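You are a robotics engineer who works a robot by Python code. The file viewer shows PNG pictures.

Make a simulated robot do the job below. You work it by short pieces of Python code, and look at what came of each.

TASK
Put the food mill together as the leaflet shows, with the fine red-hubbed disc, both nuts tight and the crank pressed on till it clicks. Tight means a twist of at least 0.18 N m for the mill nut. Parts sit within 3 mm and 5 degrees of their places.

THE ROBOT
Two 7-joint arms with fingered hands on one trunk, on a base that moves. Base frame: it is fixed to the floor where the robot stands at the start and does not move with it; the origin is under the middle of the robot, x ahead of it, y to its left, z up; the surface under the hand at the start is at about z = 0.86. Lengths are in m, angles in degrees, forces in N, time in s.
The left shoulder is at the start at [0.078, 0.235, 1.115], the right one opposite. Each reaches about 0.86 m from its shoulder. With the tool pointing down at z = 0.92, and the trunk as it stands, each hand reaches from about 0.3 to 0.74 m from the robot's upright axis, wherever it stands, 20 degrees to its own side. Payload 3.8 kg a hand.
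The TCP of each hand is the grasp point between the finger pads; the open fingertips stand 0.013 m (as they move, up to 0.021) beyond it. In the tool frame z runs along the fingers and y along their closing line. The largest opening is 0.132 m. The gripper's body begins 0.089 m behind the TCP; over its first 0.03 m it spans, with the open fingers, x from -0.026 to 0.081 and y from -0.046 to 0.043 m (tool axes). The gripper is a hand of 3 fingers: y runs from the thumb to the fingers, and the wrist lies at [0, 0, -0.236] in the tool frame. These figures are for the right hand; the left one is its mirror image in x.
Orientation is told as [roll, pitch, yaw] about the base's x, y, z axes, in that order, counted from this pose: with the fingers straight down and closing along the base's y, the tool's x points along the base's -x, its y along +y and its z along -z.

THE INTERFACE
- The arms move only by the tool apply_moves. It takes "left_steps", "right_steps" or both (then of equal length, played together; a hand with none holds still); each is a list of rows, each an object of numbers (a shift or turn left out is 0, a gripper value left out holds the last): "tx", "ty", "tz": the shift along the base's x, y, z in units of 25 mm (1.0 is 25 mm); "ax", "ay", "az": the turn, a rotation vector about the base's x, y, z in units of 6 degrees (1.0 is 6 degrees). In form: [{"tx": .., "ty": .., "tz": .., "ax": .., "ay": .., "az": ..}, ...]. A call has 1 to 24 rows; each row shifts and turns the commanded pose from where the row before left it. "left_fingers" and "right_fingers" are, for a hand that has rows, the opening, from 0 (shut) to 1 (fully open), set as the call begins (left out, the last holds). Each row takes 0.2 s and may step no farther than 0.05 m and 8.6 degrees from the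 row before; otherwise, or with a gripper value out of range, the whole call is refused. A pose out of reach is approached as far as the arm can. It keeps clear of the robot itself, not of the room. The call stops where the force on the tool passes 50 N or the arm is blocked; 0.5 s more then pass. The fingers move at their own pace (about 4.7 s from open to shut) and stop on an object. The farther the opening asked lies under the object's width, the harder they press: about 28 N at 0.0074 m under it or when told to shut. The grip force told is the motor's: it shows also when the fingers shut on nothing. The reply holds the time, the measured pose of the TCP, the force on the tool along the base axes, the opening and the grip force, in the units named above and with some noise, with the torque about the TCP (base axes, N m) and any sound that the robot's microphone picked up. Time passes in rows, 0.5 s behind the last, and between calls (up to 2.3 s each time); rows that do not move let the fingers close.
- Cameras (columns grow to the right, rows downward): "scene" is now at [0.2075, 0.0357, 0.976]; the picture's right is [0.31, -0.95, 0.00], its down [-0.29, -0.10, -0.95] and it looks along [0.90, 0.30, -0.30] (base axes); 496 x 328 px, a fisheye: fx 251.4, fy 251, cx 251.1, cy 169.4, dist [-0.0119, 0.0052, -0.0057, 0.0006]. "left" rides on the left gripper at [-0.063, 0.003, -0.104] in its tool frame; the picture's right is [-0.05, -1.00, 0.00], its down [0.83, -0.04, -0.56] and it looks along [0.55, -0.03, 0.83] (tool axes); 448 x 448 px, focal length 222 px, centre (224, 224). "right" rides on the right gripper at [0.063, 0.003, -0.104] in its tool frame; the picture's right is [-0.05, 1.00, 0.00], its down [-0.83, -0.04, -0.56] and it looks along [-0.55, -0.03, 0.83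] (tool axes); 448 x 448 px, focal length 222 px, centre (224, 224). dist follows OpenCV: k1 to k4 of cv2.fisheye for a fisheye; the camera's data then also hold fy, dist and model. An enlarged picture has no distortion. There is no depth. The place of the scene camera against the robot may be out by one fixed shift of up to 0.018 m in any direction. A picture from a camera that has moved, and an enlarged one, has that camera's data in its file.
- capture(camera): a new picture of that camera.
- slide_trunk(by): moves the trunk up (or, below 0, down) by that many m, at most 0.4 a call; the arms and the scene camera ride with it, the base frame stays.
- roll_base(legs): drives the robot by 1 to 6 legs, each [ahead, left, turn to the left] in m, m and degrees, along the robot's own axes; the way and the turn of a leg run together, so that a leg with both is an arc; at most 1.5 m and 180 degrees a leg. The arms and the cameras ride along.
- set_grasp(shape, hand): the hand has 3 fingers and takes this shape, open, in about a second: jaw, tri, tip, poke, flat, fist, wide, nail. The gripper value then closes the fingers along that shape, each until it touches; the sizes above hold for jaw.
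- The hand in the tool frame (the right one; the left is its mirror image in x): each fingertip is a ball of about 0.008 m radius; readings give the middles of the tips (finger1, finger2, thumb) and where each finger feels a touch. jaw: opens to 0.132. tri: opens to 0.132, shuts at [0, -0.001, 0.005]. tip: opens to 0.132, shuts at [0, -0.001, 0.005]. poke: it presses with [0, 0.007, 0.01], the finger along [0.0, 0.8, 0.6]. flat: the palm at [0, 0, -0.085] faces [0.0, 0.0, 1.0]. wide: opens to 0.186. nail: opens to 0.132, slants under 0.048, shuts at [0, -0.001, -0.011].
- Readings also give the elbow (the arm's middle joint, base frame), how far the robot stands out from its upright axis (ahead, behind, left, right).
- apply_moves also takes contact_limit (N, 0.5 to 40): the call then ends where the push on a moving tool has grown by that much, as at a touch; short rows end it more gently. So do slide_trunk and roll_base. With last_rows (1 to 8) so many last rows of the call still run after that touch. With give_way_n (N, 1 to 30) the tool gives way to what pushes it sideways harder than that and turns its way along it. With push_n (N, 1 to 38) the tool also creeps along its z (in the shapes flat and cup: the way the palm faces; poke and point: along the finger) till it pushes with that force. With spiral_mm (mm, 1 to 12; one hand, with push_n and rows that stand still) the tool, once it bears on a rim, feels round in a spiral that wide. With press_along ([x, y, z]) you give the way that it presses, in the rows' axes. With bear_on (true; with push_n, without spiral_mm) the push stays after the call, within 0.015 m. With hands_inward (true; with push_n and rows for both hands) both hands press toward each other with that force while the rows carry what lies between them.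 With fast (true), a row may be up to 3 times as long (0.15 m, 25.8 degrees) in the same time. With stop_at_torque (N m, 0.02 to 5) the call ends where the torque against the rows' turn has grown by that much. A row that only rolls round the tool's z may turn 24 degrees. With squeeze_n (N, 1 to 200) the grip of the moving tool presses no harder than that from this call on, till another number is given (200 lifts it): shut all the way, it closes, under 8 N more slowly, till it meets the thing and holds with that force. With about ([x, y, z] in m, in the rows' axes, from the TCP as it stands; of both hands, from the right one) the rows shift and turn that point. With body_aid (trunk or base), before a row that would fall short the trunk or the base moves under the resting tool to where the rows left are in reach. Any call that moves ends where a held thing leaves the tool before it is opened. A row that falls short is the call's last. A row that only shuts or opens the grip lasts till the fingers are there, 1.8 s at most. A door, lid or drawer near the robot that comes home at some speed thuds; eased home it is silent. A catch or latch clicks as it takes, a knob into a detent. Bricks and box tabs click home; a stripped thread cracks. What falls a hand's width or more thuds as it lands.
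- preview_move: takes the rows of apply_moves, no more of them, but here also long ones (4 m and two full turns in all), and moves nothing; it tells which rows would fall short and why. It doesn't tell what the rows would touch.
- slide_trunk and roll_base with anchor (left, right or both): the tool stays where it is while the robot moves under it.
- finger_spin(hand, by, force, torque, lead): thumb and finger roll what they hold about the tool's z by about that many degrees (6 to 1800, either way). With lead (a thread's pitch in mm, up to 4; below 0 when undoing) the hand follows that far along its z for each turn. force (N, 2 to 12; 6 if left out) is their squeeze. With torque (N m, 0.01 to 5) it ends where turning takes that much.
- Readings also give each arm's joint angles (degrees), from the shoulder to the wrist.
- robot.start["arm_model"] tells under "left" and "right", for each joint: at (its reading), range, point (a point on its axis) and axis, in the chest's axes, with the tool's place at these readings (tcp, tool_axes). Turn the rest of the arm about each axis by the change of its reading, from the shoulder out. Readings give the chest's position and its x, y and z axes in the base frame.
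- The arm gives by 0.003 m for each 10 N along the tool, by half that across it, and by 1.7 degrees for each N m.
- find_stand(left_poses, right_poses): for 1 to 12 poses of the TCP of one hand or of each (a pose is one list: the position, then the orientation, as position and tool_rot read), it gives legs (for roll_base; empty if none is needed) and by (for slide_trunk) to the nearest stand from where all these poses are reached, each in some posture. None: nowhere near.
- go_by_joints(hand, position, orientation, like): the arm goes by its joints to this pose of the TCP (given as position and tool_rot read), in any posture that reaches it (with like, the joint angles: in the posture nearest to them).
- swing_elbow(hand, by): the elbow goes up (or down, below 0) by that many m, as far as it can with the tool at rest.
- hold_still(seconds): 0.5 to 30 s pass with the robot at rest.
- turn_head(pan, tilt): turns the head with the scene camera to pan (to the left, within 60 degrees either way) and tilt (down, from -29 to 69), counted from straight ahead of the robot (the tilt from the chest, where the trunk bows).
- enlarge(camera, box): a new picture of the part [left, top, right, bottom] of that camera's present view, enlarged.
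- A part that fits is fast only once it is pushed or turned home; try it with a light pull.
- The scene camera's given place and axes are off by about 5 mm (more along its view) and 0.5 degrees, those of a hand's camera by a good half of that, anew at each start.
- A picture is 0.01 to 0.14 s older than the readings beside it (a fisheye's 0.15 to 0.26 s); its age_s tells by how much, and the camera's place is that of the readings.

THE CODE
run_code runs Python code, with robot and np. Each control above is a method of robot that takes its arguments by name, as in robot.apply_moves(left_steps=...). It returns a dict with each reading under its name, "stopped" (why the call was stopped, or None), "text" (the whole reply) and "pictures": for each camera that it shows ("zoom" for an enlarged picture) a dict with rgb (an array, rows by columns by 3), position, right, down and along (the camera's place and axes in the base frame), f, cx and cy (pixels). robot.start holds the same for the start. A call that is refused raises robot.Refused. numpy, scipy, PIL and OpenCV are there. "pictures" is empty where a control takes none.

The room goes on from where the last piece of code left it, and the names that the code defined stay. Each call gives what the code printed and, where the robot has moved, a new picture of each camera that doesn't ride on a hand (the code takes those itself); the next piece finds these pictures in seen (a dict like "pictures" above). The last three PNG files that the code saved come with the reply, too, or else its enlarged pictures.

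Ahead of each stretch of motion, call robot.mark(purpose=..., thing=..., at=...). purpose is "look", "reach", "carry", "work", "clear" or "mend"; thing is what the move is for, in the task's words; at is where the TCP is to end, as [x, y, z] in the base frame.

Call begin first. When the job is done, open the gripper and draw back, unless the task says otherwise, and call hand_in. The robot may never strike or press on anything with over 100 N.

Request:
begin()

```text
The code runs in /workdir/runs/start0.
t: 0.0
left_position: [0.3613, 0.2497, 1.1157]
left_tool_rot: [0.0, 0.0, 0.0]
left_force: [0.4, 1.0, -0.3]
left_wrist_torque: [-0.03, 0.01, -0.01]
left_gripper_width: 0.1319
left_finger_force: 0.1
left_shape: jaw
left_fingertips: [[-0.0118, 0.0737, 0.0064], [0.0122, 0.0735, 0.0053], [-0.0006, -0.0749, 0.0038]]
left_joint angles: [112.7, 84.8, -43.4, 118.2, -56.3, 115.2, -19.0]
left_elbow: [0.2526, 0.4891, 1.2105]
right_position: [0.353, -0.1178, 1.1447]
right_tool_rot: [0.1, 0.0, -0.1]
right_force: [0.6, 0.8, 0.3]
right_wrist_torque: [0.01, -0.02, 0.01]
right_gripper_width: 0.132
right_finger_force: 0.1
right_shape: jaw
right_fingertips: [[0.0123, 0.0743, 0.0047], [-0.0115, 0.0737, 0.0052], [-0.0003, -0.0755, 0.0041]]
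right_joint angles: [125.0, 60.1, -47.2, 111.9, 124.5, -115.2, 2.7]
right_elbow: [0.3398, -0.3799, 1.2386]
trunk travel left (down, up): [-0.404, 0.077]
robot x, y, heading: [-0.0005, 0.0042, -0.2]
stands out: [0.449, 0.28, 0.56, 0.453]
chest position: [0.0326, -0.0008, 1.106]
chest axes: [[0.9188, 0.0, -0.3947], [0.0, 1.0, 0.0], [0.3947, 0.0, 0.9188]]
head pan, tilt: [18.3, 17.6]
at 0 s; pictures: scene
```

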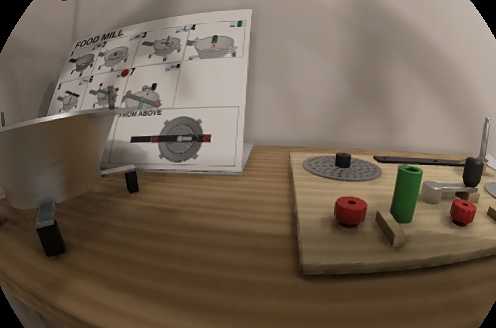

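```python
from PIL import Image
import cv2, json
print(robot.start.keys())
print(robot.start['arm_model'])
def save(p,name,scale=1):
    im=Image.fromarray(np.asarray(p['rgb']).astype(np.uint8))
    if scale!=1: im=im.resize((int(im.width*scale),int(im.height*scale)),Image.LANCZOS)
    im.save(name)
def meta(p): return {k:v for k,v in p.items() if k!='rgb'}
z=robot.enlarge(camera='scene',box=[45,0,260,180])
print(z['text']); p=z['pictures']['zoom']; print(meta(p),p['rgb'].shape)
save(p,'leaf.png',2)
L0=robot.capture(camera='left')['pictures']['left']; R0=robot.capture(camera='right')['pictures']['right']
save(L0,'l.png',2); save(R0,'r.png',2)
print(meta(L0),meta(R0), meta(robot.start['pictures']['scene']))
```

```text
dict_keys(['stopped', 'text', 't', 'left_position', 'left_tool_rot', 'left_force', 'left_wrist_torque', 'left_gripper_width', 'left_finger_force', 'left_shape', 'left_fingertips', 'left_joint angles', 'left_elbow', 'right_position', 'right_tool_rot', 'right_force', 'right_wrist_torque', 'right_gripper_width', 'right_finger_force', 'right_shape', 'right_fingertips', 'right_joint angles', 'right_elbow', 'trunk travel left (down, up)', 'robot x, y, heading', 'stands out', 'chest position', 'chest axes', 'head pan, tilt', 'pictures', 'arm_model'])
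{'left': {'at': [112.74, 84.75, -43.41, 118.17, -56.32, 115.16, -18.97], 'range': [[-66.0, 170.0], [-23.0, 147.0], [-147.0, 147.0], [2.0, 144.0], [-164.0, 164.0], [-115.0, 115.0], [-172.0, 172.0]], 'point': [[0.02, 0.1739, 0.0], [0.0388, 0.2345, 0.027], [0.0729, 0.3157, 0.0671], [0.1613, 0.4898, 0.1841], [0.1845, 0.4229, 0.2543], [0.2053, 0.2497, 0.357], [0.2271, 0.2497, 0.3065]], 'axis': [[0.0, -0.9553, -0.2955], [-0.3866, -0.2725, 0.8811], [-0.352, -0.8394, -0.4141], [0.8849, -0.1542, -0.4395], [-0.1028, 0.8557, -0.5072], [0.8688, 0.3256, 0.3731], [-0.3947, 0.0003, 0.9188]], 'slides': [False, False, False, False, False, False, False], 'tcp': [0.2986, 0.2497, 0.1398], 'tool_axes': [[-0.9188, -0.0004, -0.3947], [-0.0003, 1.0, -0.0005], [0.3947, -0.0003, -0.9188]]}, 'right': {'at': [124.95, 60.1, -47.16, 111.89, 124.47, -115.17, 2.65], 'range': [[-66.0, 170.0], [-23.0, 147.0], [-147.0, 147.0], [2.0, 144.0], [-164.0, 164.0], [-115.0, 115.0], [-172.0, 172.0]], 'point': [[0.02, -0.1739, 0.0], [0.0367, -0.2334, 0.0306], [0.0948, -0.2844, 0.0889], [0.2308, -0.3806, 0.2439], [0.2279, -0.3006, 0.3034], [0.1863, -0.1178, 0.3794], [0.2081, -0.1177, 0.3289]], 'axis': [[0.0, -0.9553, 0.2955], [0.5729, -0.2422, -0.783], [0.6003, -0.5265, 0.6021], [-0.7996, -0.3766, 0.4679], [-0.2056, 0.9036, 0.376], [0.9178, 0.0446, 0.3946], [0.395, 0.0015, -0.9187]], 'slides': [False, False, False, False, False, False, False], 'tcp': [0.2797, -0.1174, 0.1623], 'tool_axes': [[-0.9187, 0.0017, -0.395], [0.001, 1.0, 0.002], [0.395, 0.0015, -0.9187]]}}
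1.33 times; it has an f, cx and cy of its own
{'position': array([0.2075, 0.0357, 0.976 ]), 'right': array([ 0.3134, -0.9496,  0.    ]), 'down': array([-0.2878, -0.095 , -0.953 ]), 'along': array([ 0.9049,  0.2987, -0.3031]), 'f': 335.3, 'cx': 481.7, 'cy': 436.8, 'age_s': 0.21} (496, 496, 3)
{'position': array([0.4263, 0.2545, 1.2202]), 'right': array([ 5.360e-02, -9.985e-01, -6.000e-04]), 'down': array([-0.8304, -0.0449,  0.5554]), 'along': array([-0.5546, -0.0293, -0.8316]), 'f': 222.1, 'cx': 224.0, 'cy': 224.0, 'age_s': 0.041} {'position': array([ 0.2903, -0.1144,  1.2477]), 'right': array([0.0536, 0.9986, 0.0025]), 'down': array([ 0.8303, -0.0459,  0.5555]), 'along': array([ 0.5548, -0.0277, -0.8315]), 'f': 222.1, 'cx': 224.0, 'cy': 224.0, 'age_s': 0.033} {'position': array([0.2075, 0.0357, 0.976 ]), 'right': array([ 0.3134, -0.9496,  0.    ]), 'down': array([-0.2878, -0.095 , -0.953 ]), 'along': array([ 0.9049,  0.2987, -0.3031]), 'f': 251.4, 'cx': 251.1, 'cy': 169.4, 'fy': 251.0, 'dist': array([-0.0119,  0.0052, -0.0057,  0.0006]), 'model': 'fisheye', 'age_s': 0.21}
at 0 s; pictures: leaf.png, l.png, r.png
```

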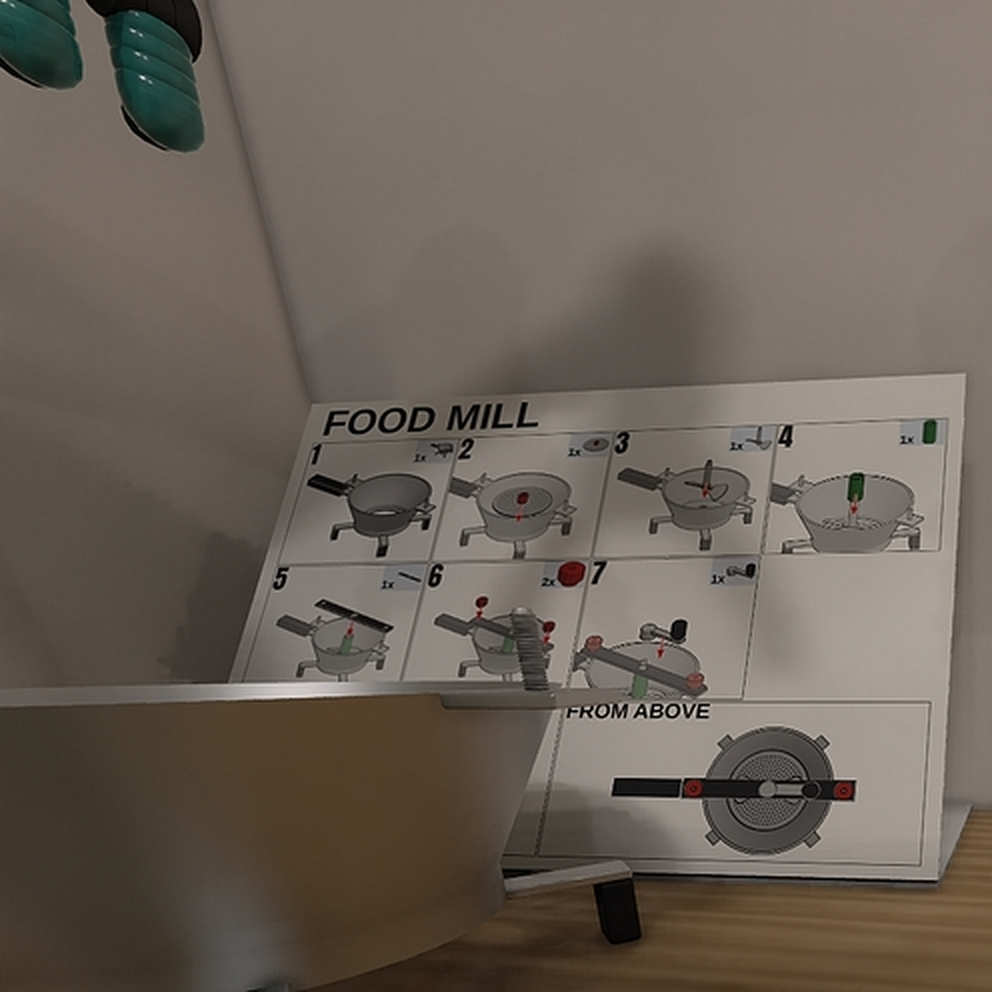

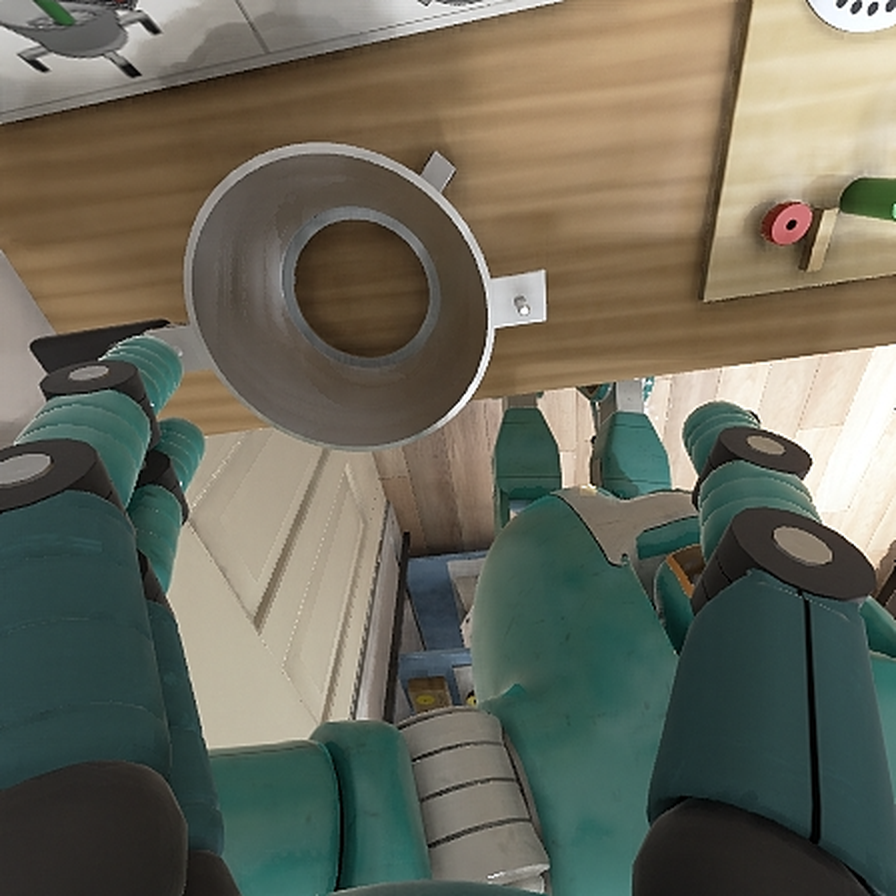

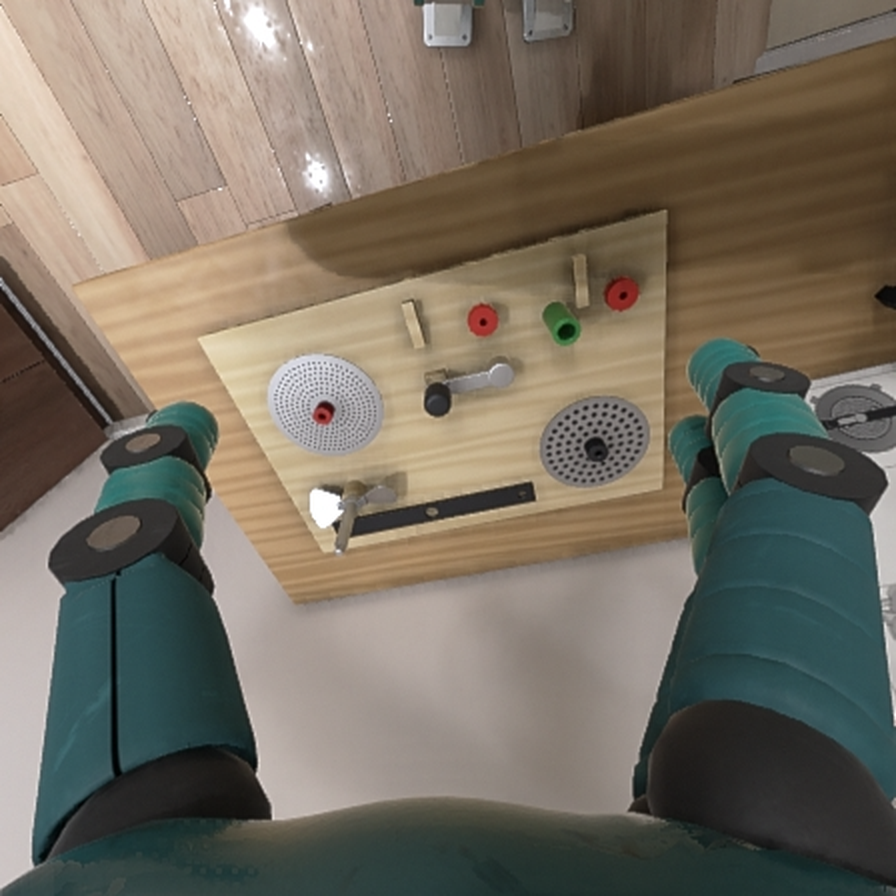

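```python
def zoom(cam,box,name=None,scale=2):
    z=robot.enlarge(camera=cam,box=[int(round(b)) for b in box]); p=z['pictures']['zoom']
    if name: save(p,name,scale)
    return p
a=zoom('scene',[65,30,145,110],'a.png'); b=zoom('scene',[135,15,245,110],'b.png'); c=zoom('scene',[120,95,230,175],'c.png')
```

```text
at 0 s; pictures: a.png, b.png, c.png
```

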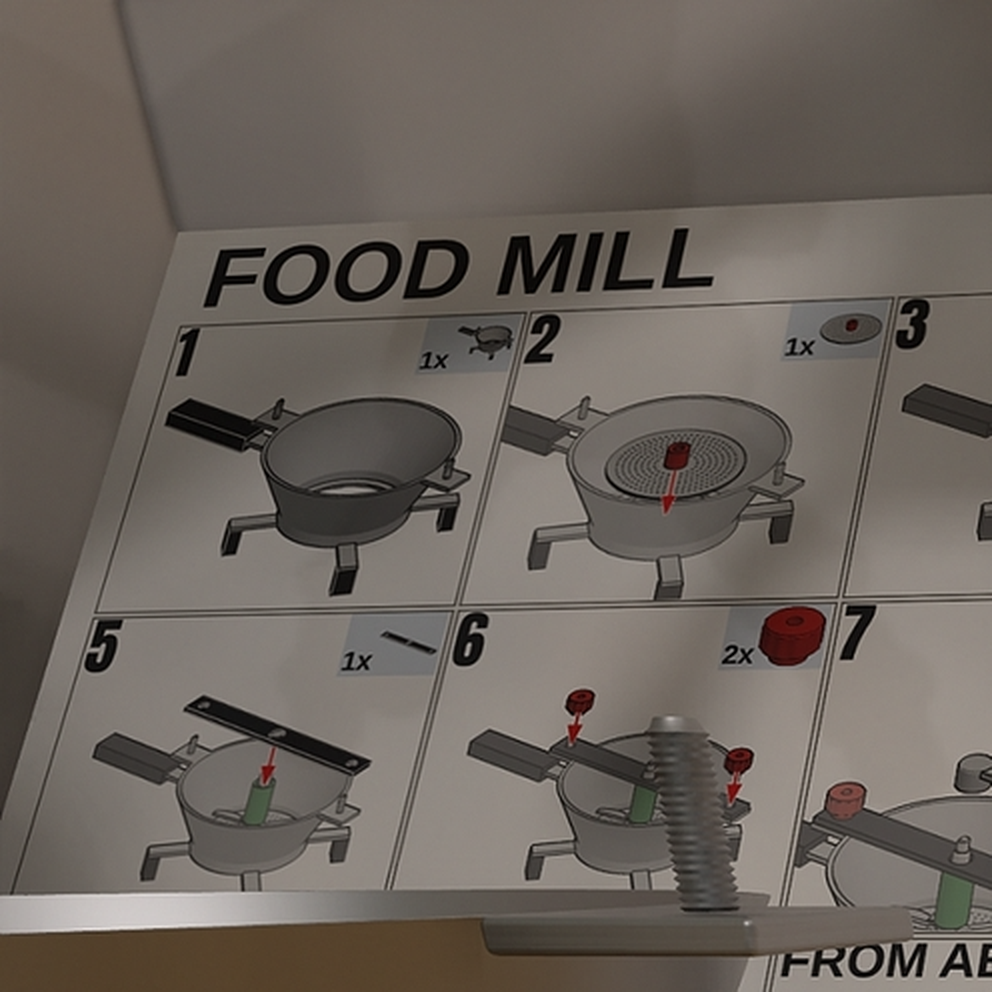

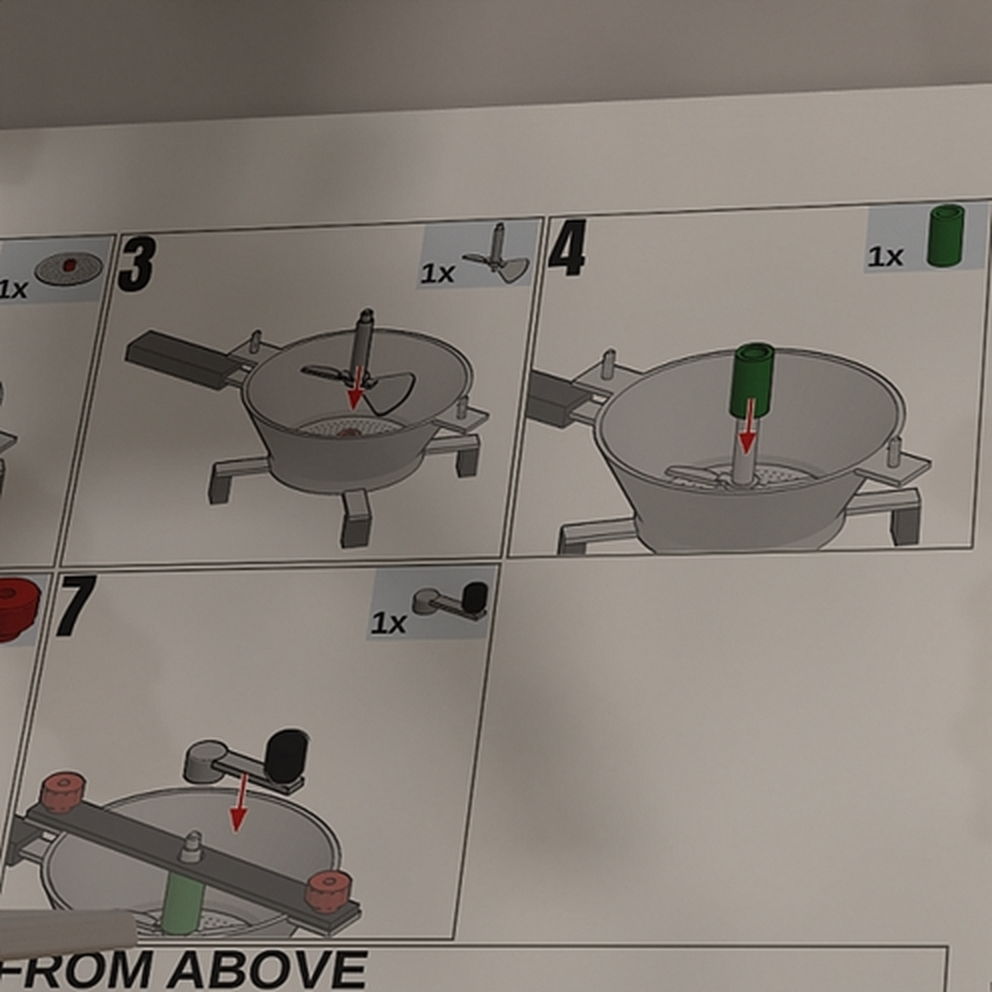

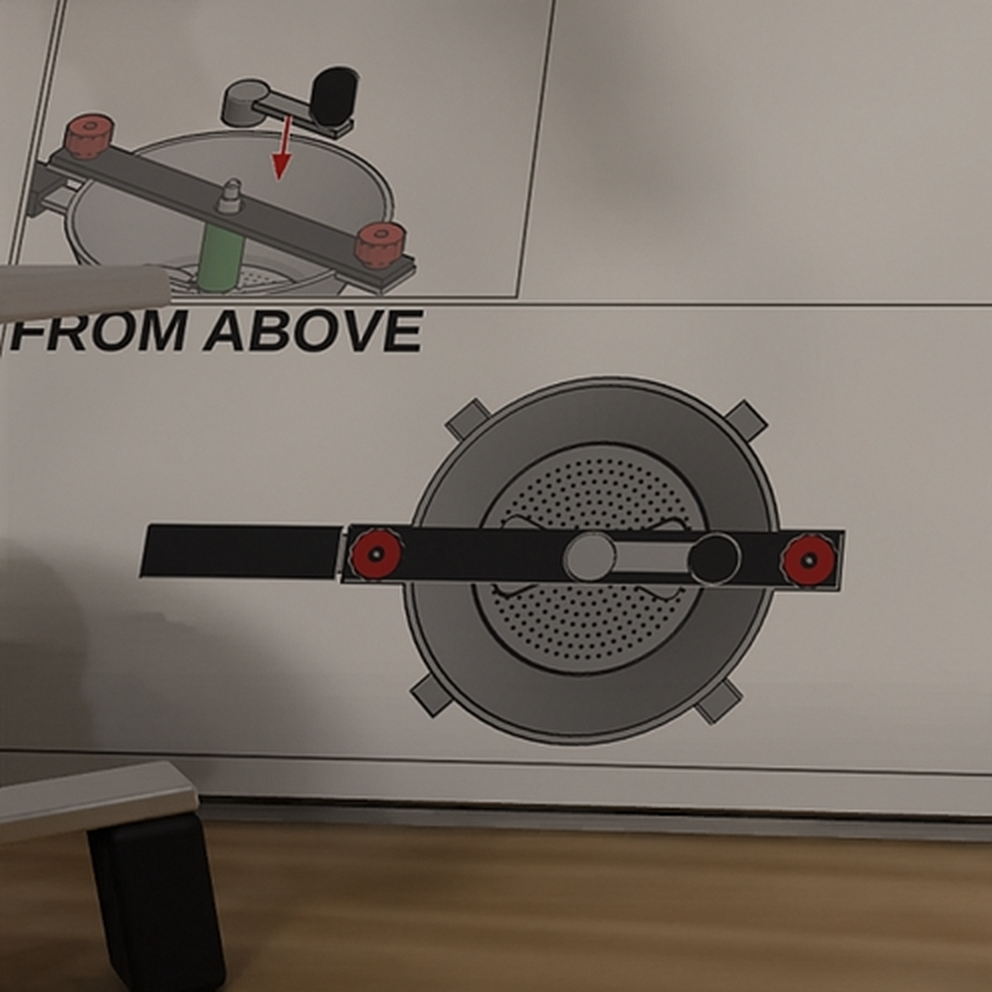

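```python
Ra=zoom('right',[125,165,235,285],'a.png'); Rb=zoom('right',[190,115,330,225],'b.png'); Rc=zoom('right',[150,215,280,295],'c.png')
for p in (Ra,Rb,Rc): print(meta(p),p['rgb'].shape)
```

```text
{'position': array([ 0.2903, -0.1144,  1.2477]), 'right': array([0.0536, 0.9986, 0.0025]), 'down': array([ 0.8303, -0.0459,  0.5555]), 'along': array([ 0.5548, -0.0277, -0.8315]), 'f': 829.2, 'cx': 388.3, 'cy': 220.3, 'age_s': 0.033} (448, 448, 3)
{'position': array([ 0.2903, -0.1144,  1.2477]), 'right': array([0.0536, 0.9986, 0.0025]), 'down': array([ 0.8303, -0.0459,  0.5555]), 'along': array([ 0.5548, -0.0277, -0.8315]), 'f': 710.7, 'cx': 108.8, 'cy': 396.8, 'age_s': 0.033} (448, 448, 3)
{'position': array([ 0.2903, -0.1144,  1.2477]), 'right': array([0.0536, 0.9986, 0.0025]), 'down': array([ 0.8303, -0.0459,  0.5555]), 'along': array([ 0.5548, -0.0277, -0.8315]), 'f': 765.4, 'cx': 255.0, 'cy': 117.2, 'age_s': 0.033} (448, 448, 3)
at 0 s; pictures: a.png, b.png, c.png
```

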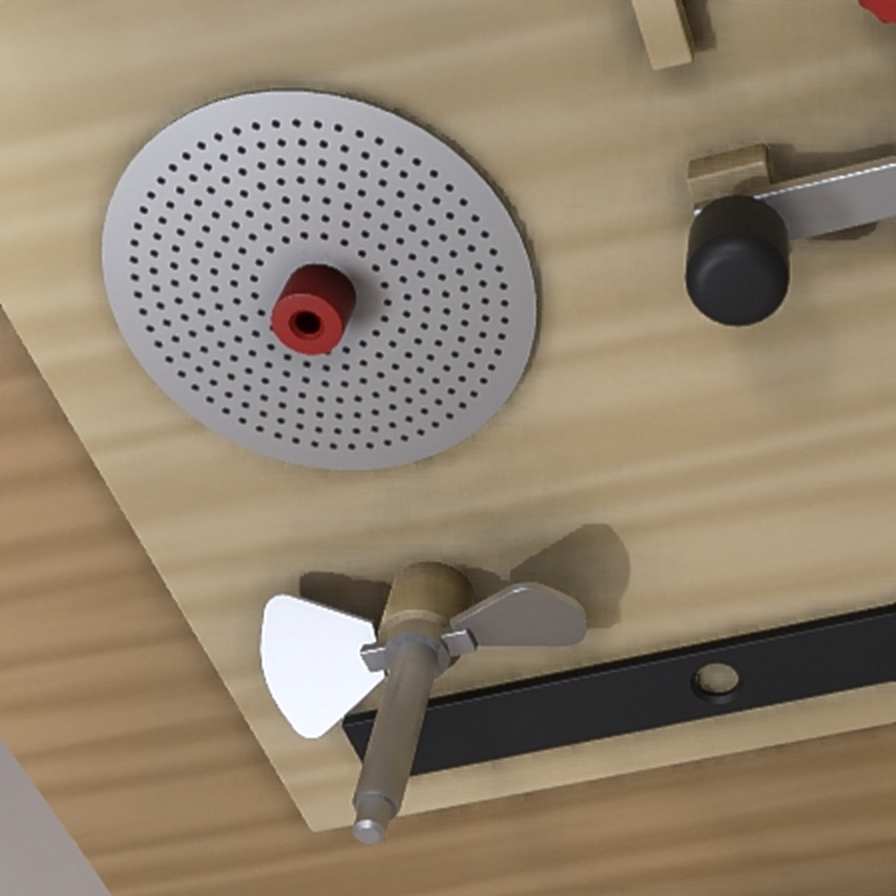

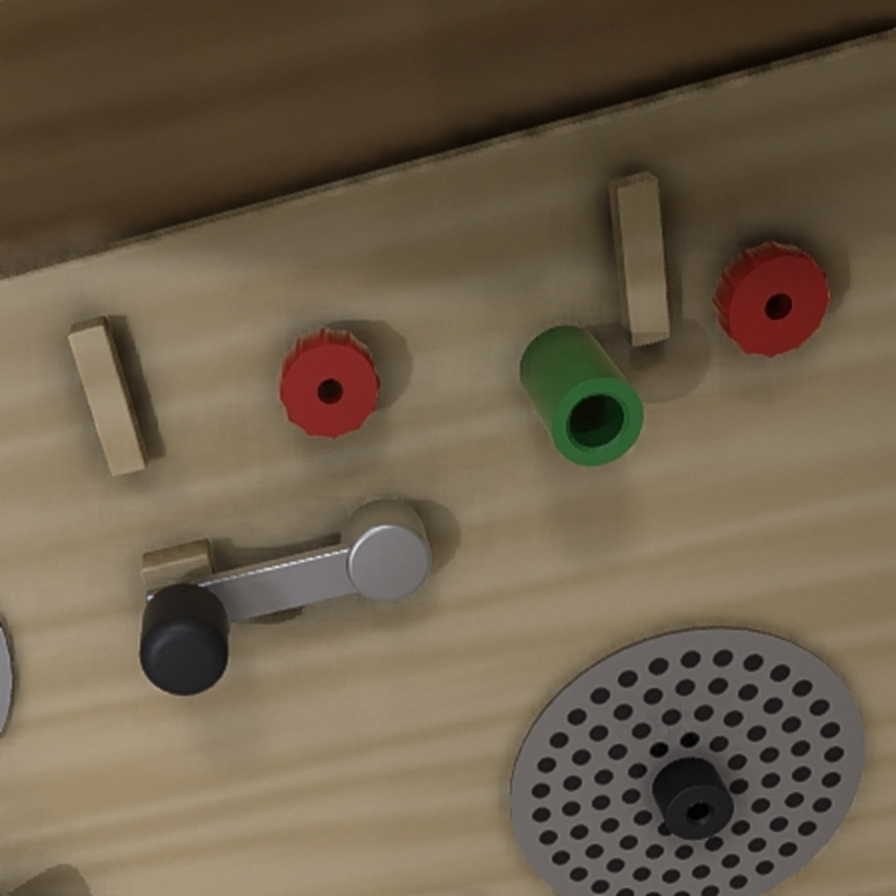

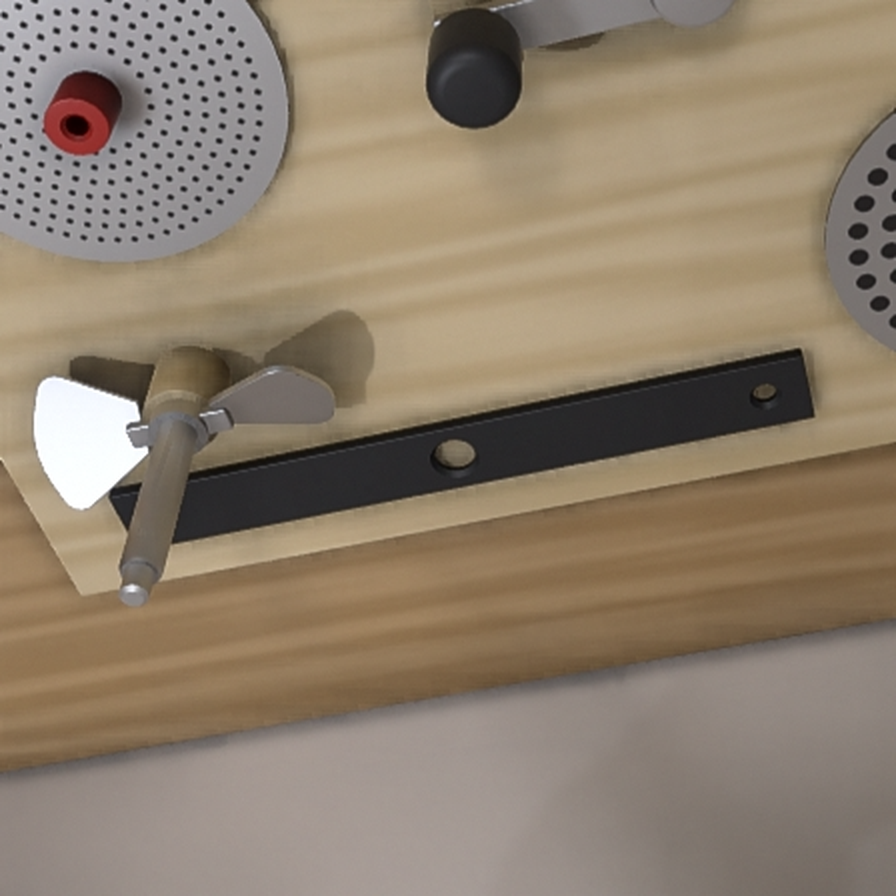

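```python
Sa=zoom('scene',[325,150,435,255],'a.png'); Sb=zoom('scene',[410,110,496,230],'b.png'); Sc=zoom('scene',[132,82,162,108],'c.png')
for p in (Sa,Sb,Sc): print(meta(p),p['rgb'].shape)
```

```text
{'position': array([0.2075, 0.0357, 0.976 ]), 'right': array([ 0.3134, -0.9496,  0.    ]), 'down': array([-0.2878, -0.095 , -0.953 ]), 'along': array([ 0.9049,  0.2987, -0.3031]), 'f': 758.6, 'cx': -230.6, 'cy': 114.8, 'age_s': 0.21} (496, 496, 3)
{'position': array([0.2075, 0.0357, 0.976 ]), 'right': array([ 0.3134, -0.9496,  0.    ]), 'down': array([-0.2878, -0.095 , -0.953 ]), 'along': array([ 0.9049,  0.2987, -0.3031]), 'f': 597.3, 'cx': -440.3, 'cy': 245.3, 'age_s': 0.21} (496, 496, 3)
{'position': array([0.2075, 0.0357, 0.976 ]), 'right': array([ 0.3134, -0.9496,  0.    ]), 'down': array([-0.2878, -0.095 , -0.953 ]), 'along': array([ 0.9049,  0.2987, -0.3031]), 'f': 1850.3, 'cx': 1097.8, 'cy': 857.1, 'age_s': 0.21} (496, 496, 3)
at 0 s; pictures: a.png, b.png, c.png
```

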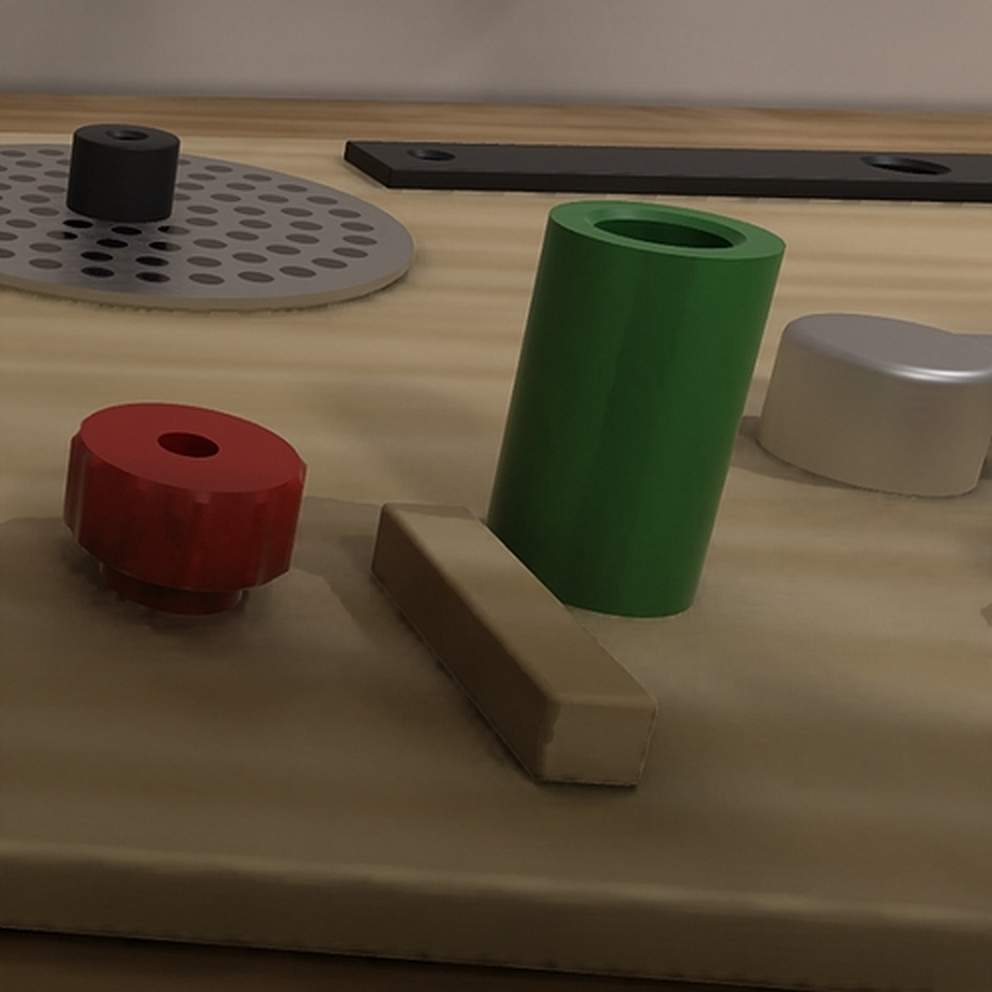

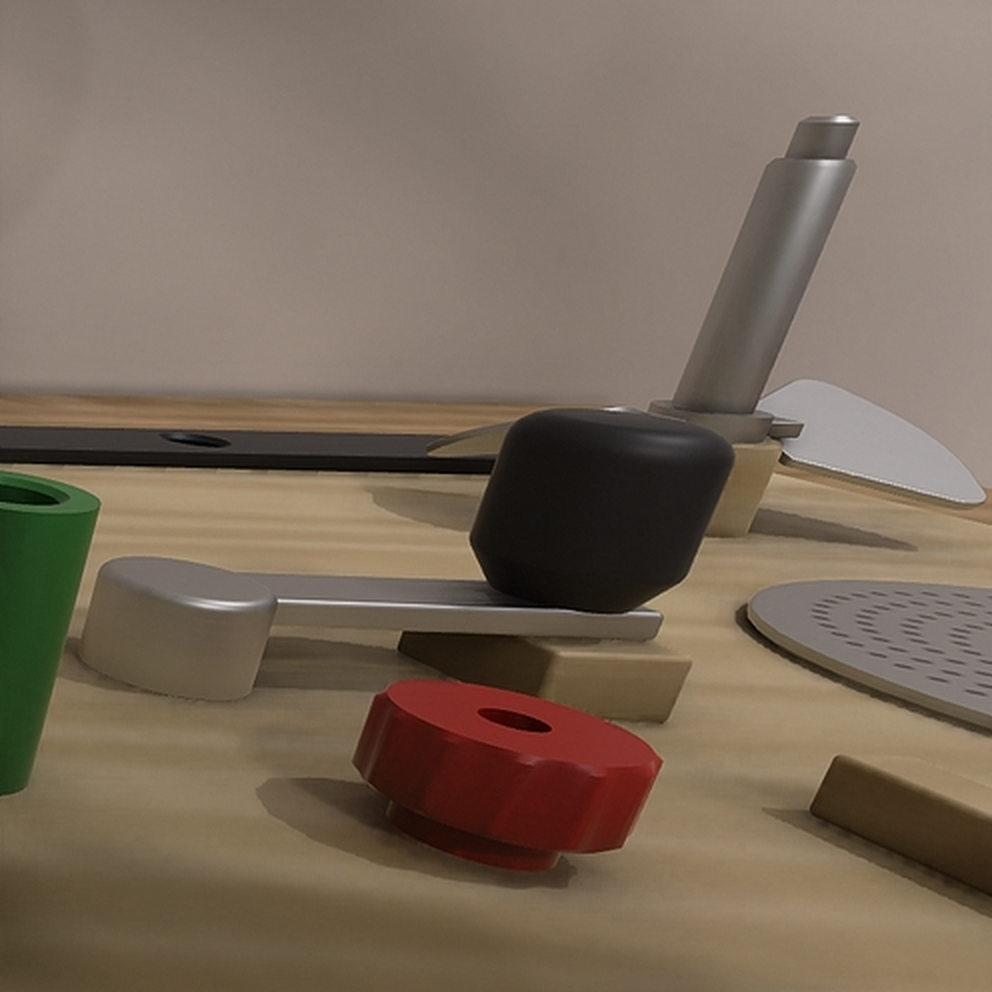

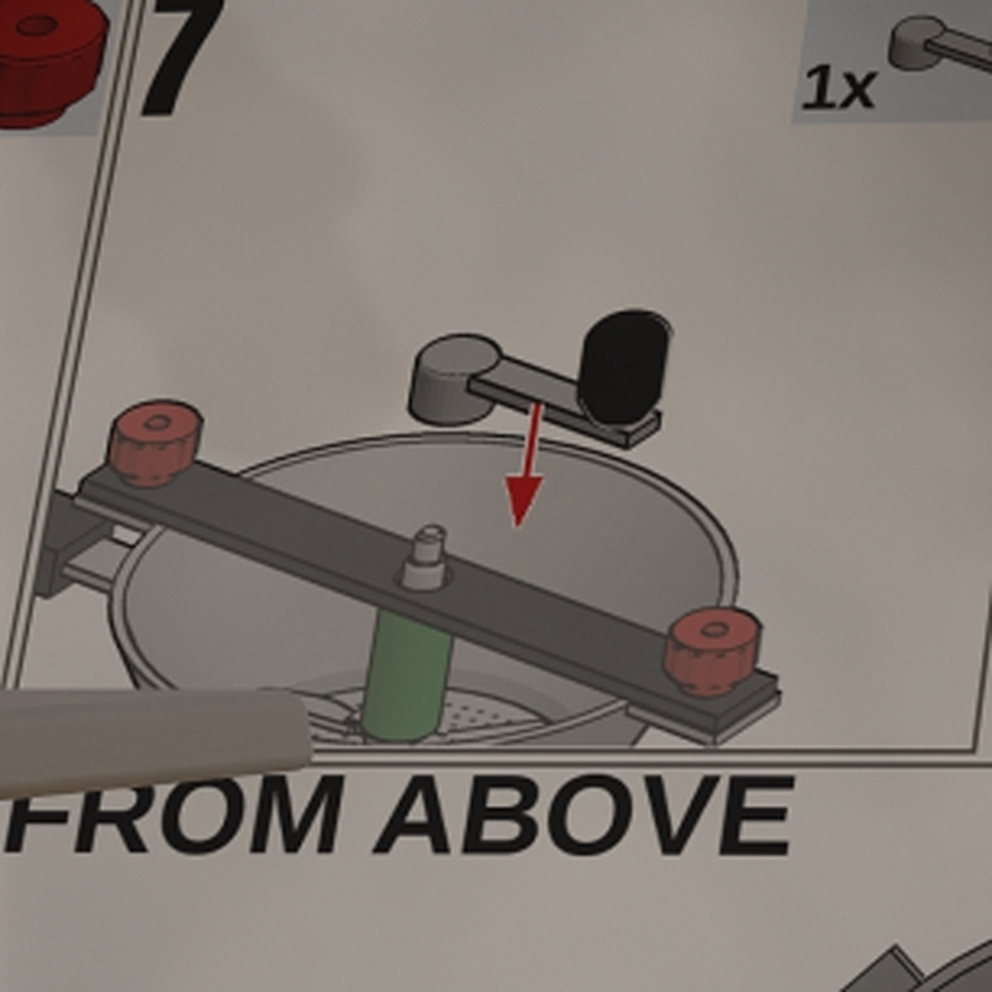

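```python
np.set_printoptions(precision=4,suppress=True,linewidth=160)
def ray(p,U,V,s=2):
    u,v=U/s,V/s
    if p.get('model')=='fisheye':
        K=np.array([[p['f'],0,p['cx']],[0,p['fy'],p['cy']],[0,0,1.]])
        xy=cv2.fisheye.undistortPoints(np.array([[[u,v]]],float),K,np.array(p['dist'],float))[0,0]
    else: xy=[(u-p['cx'])/p['f'],(v-p['cy'])/p['f']]
    d=np.array(p['along'])+xy[0]*np.array(p['right'])+xy[1]*np.array(p['down'])
    return np.array(p['position'],float),d/np.linalg.norm(d)
def onz(p,U,V,z,s=2):
    o,d=ray(p,U,V,s); return o+d*(z-o[2])/d[2]
def tri(*obs):
    A=np.zeros((3,3));b=np.zeros(3);rs=[]
    for ob in obs:
        o,d=ray(*ob); M=np.eye(3)-np.outer(d,d); A+=M;b+=M@o; rs.append((o,M))
    x=np.linalg.solve(A,b); return x,[round(float(np.linalg.norm(M@(x-o)))*1000,1) for o,M in rs]
def proj(p,X,s=2):
    X=np.atleast_2d(X)-np.array(p['position'])
    c=np.stack([X@p['right'],X@p['down'],X@p['along']],1)
    if p.get('model')=='fisheye':
        K=np.array([[p['f'],0,p['cx']],[0,p['fy'],p['cy']],[0,0,1.]])
        uv=cv2.fisheye.distortPoints((c[:,:2]/c[:,2:])[None],K,np.array(p['dist'],float))[0]
    else: uv=c[:,:2]/c[:,2:]*p['f']+[p['cx'],p['cy']]
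    return np.squeeze(uv*s)
print('nut1',tri((Sa,188,445),(Rb,778,306)),tri((L0,790,224),(Rb,778,306)),tri((L0,790,224),(Sa,188,445)))
print('sleeve',tri((Sa,667,231),(Rb,597,421)))
print('nut2',tri((Sb,515,719),(Rb,329,391)))
print('shaft',tri((Sb,829,118),(Ra,369,830)))
print('barc',tri((Sa,905,165),(Rc,454,456)))
print('bare',tri((Sa,428,154),(Rc,765,395)))
print('blackhub',tri((Sa,126,134),(Rb,698,811)))
print('crankhub',tri((Sb,183,580),(Rb,388,561)))
La=zoom('left',[80,60,290,235],'a.png'); Lb=zoom('left',[230,120,290,180],'b.png'); Lc=zoom('left',[345,75,448,160],'c.png')
```

```text
nut1 (array([0.3897, 0.0151, 0.8969]), [1.6, 1.6]) (array([0.3959, 0.021 , 0.8841]), [2.0, 2.0]) (array([0.3986, 0.0168, 0.8887]), [5.4, 5.4])
sleeve (array([ 0.4057, -0.0332,  0.924 ]), [2.1, 2.1])
nut2 (array([ 0.4025, -0.0941,  0.8995]), [2.7, 2.7])
shaft (array([ 0.5756, -0.2257,  0.9749]), [1.3, 1.3])
barc (array([ 0.6117, -0.1493,  0.888 ]), [1.2, 1.2])
bare (array([ 0.594 , -0.0524,  0.8867]), [0.6, 0.6])
blackhub (array([0.5366, 0.0161, 0.8995]), [0.2, 0.2])
crankhub (array([ 0.4502, -0.0782,  0.8986]), [1.7, 1.7])
at 0 s; pictures: a.png, b.png, c.png
```

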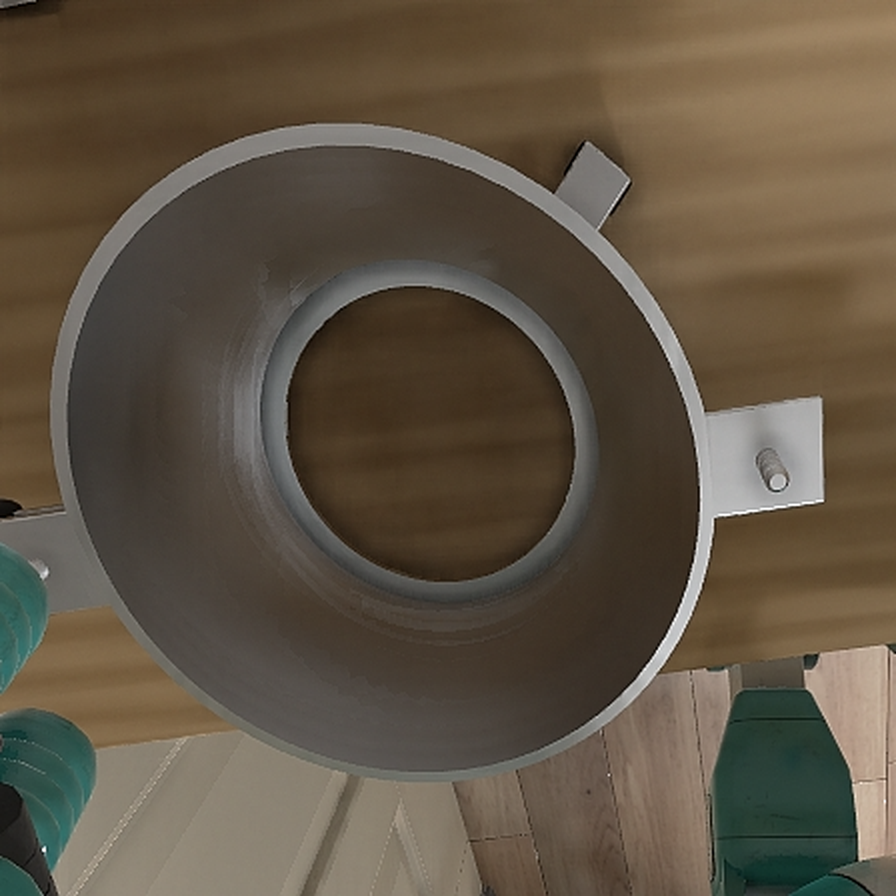

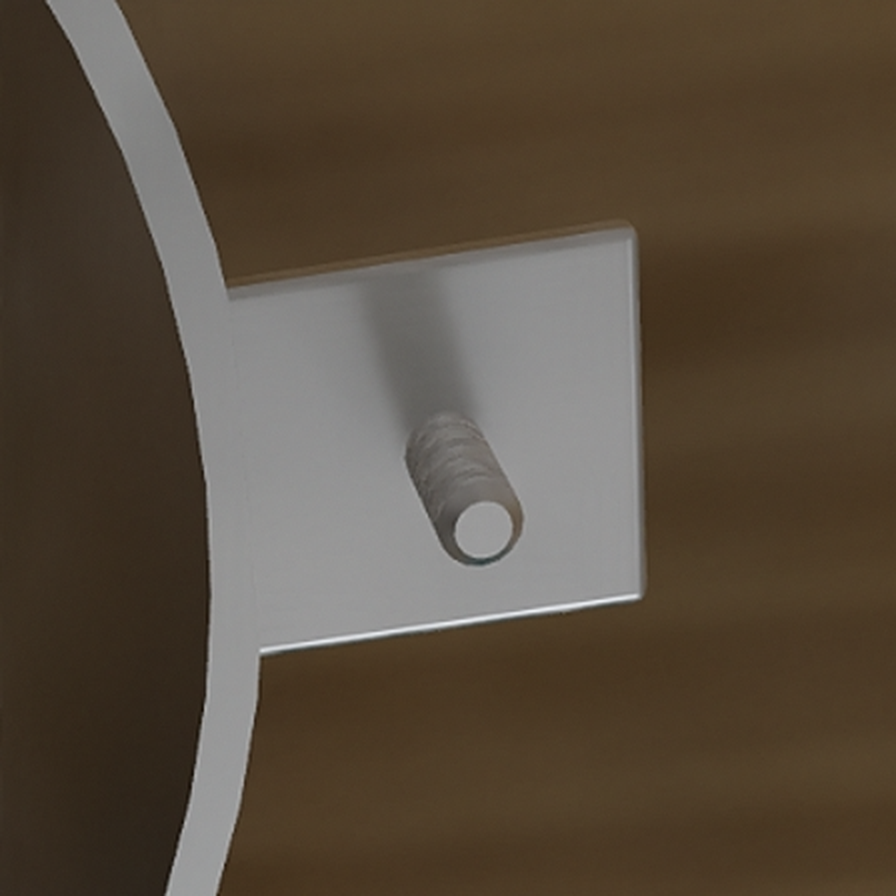

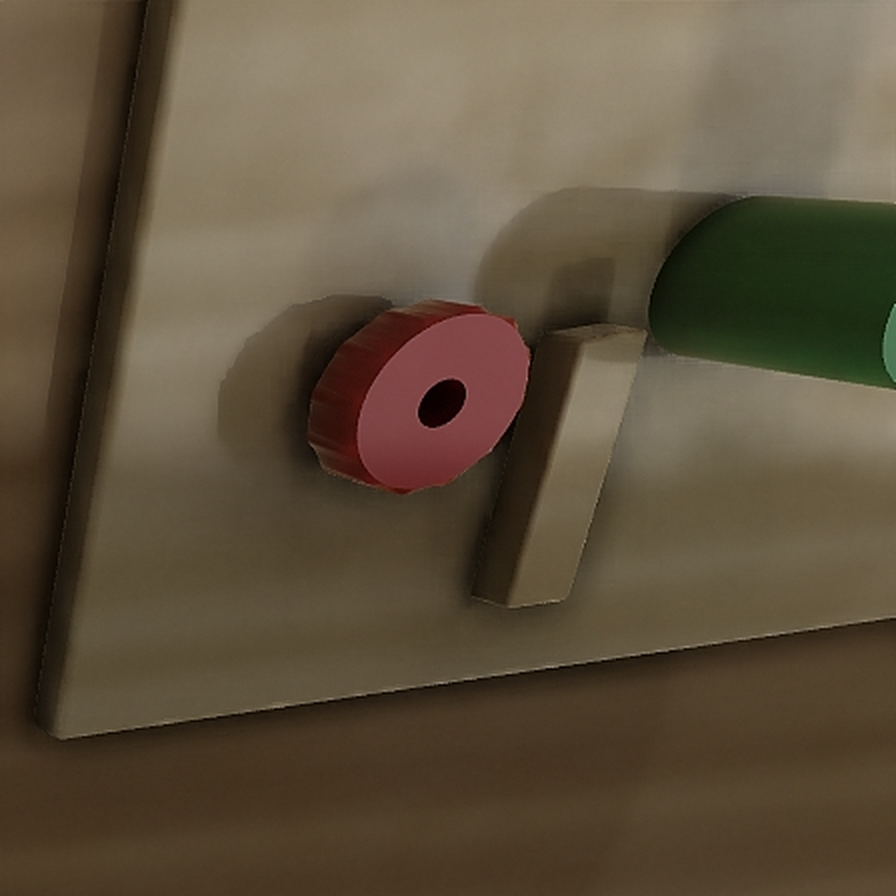

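```python
Sd=zoom('scene',[85,75,145,125],'a.png'); Se=zoom('scene',[0,95,145,260],'b.png'); Sf=zoom('scene',[280,135,420,285],'c.png')
S0=robot.start['pictures']['scene']
```

```text
at 0 s; pictures: a.png, b.png, c.png
```

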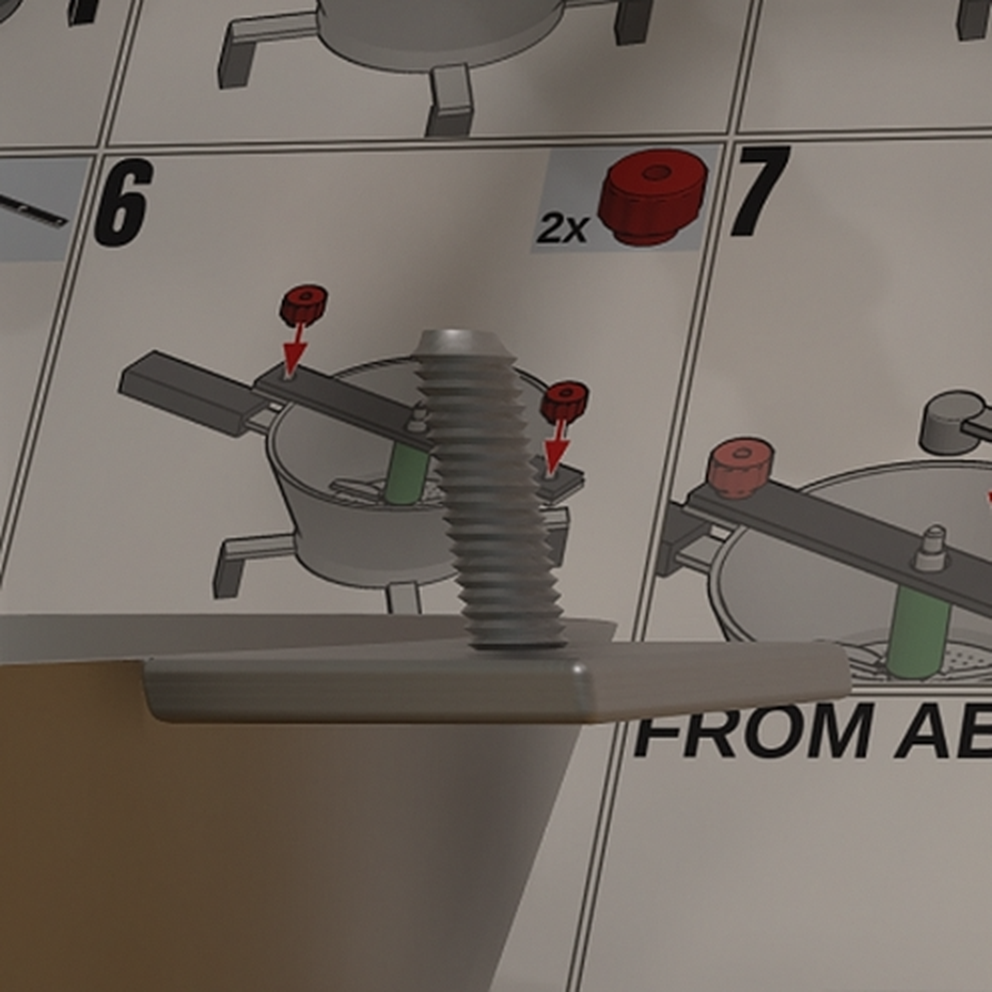

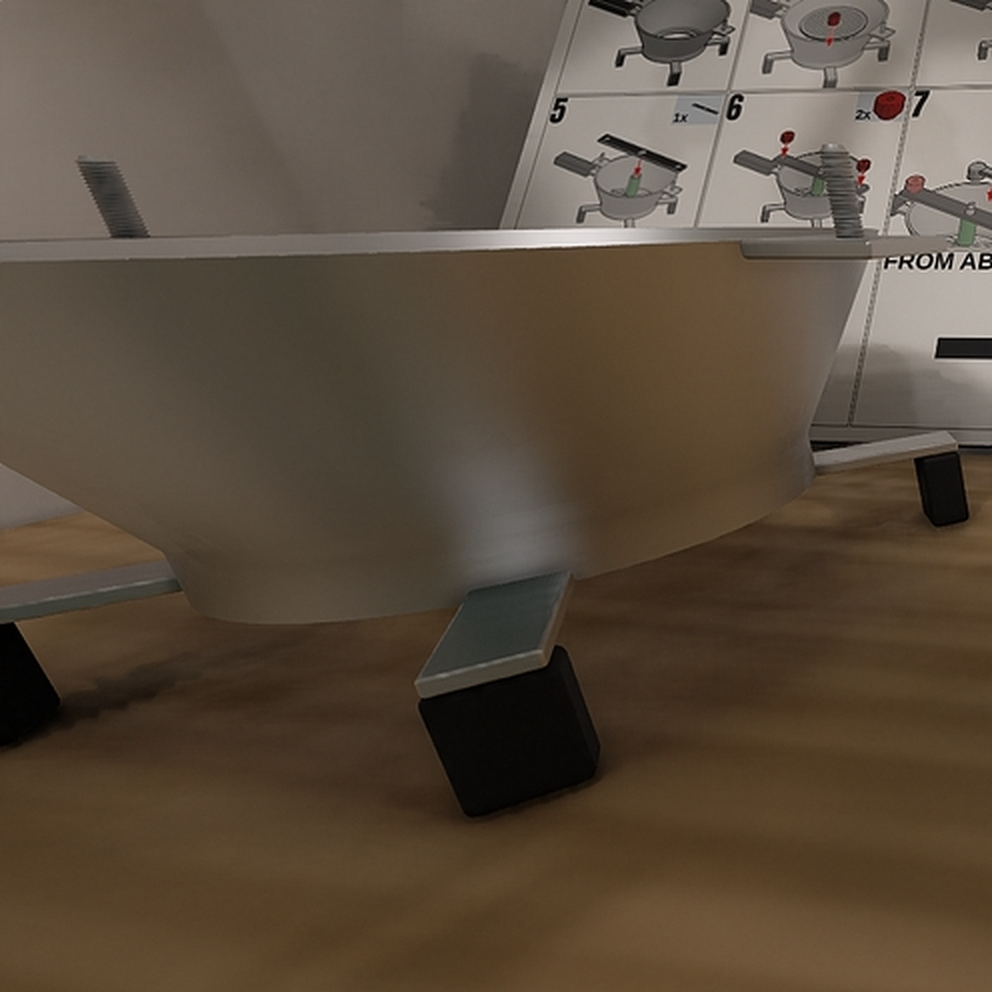

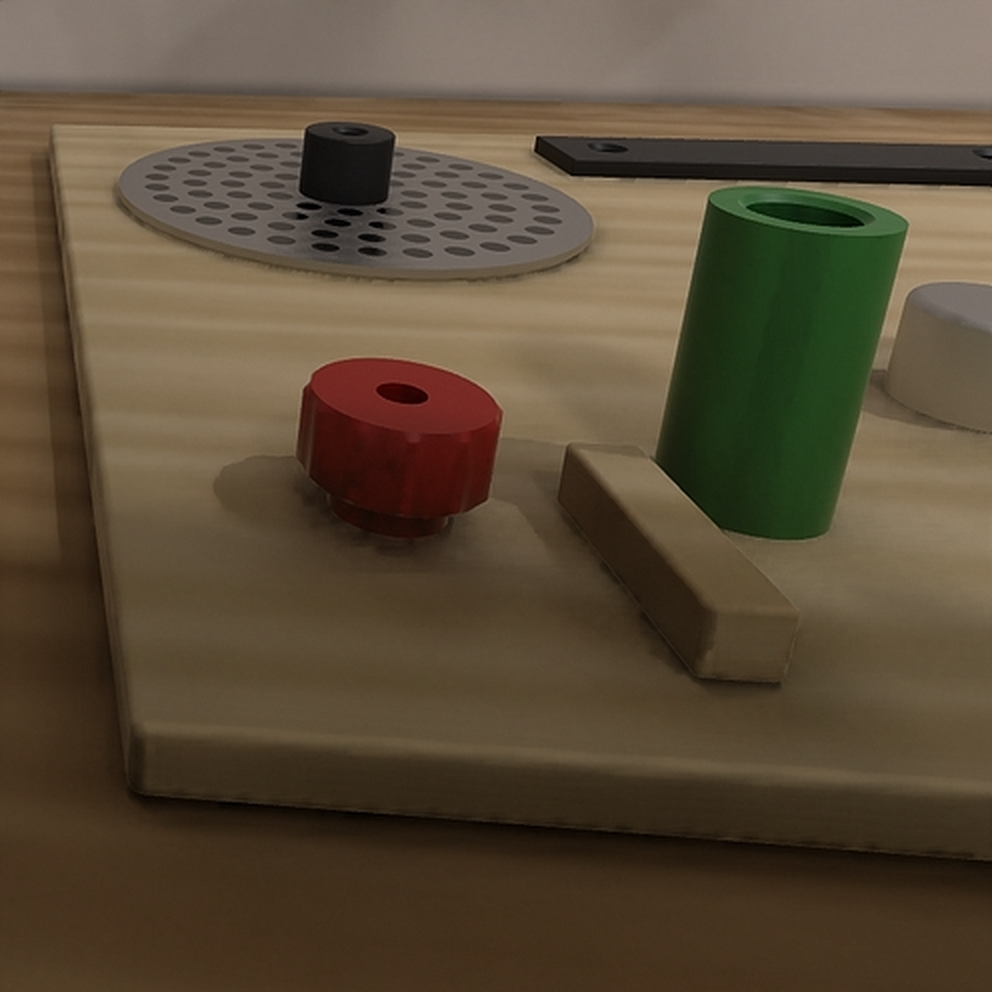

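```python
Rd=zoom('right',[275,95,345,165],'a.png'); Ld=zoom('left',[55,150,105,200],'b.png'); Re=zoom('right',[388,130,448,240],'c.png')
```

```text
at 0 s; pictures: a.png, b.png, c.png
```

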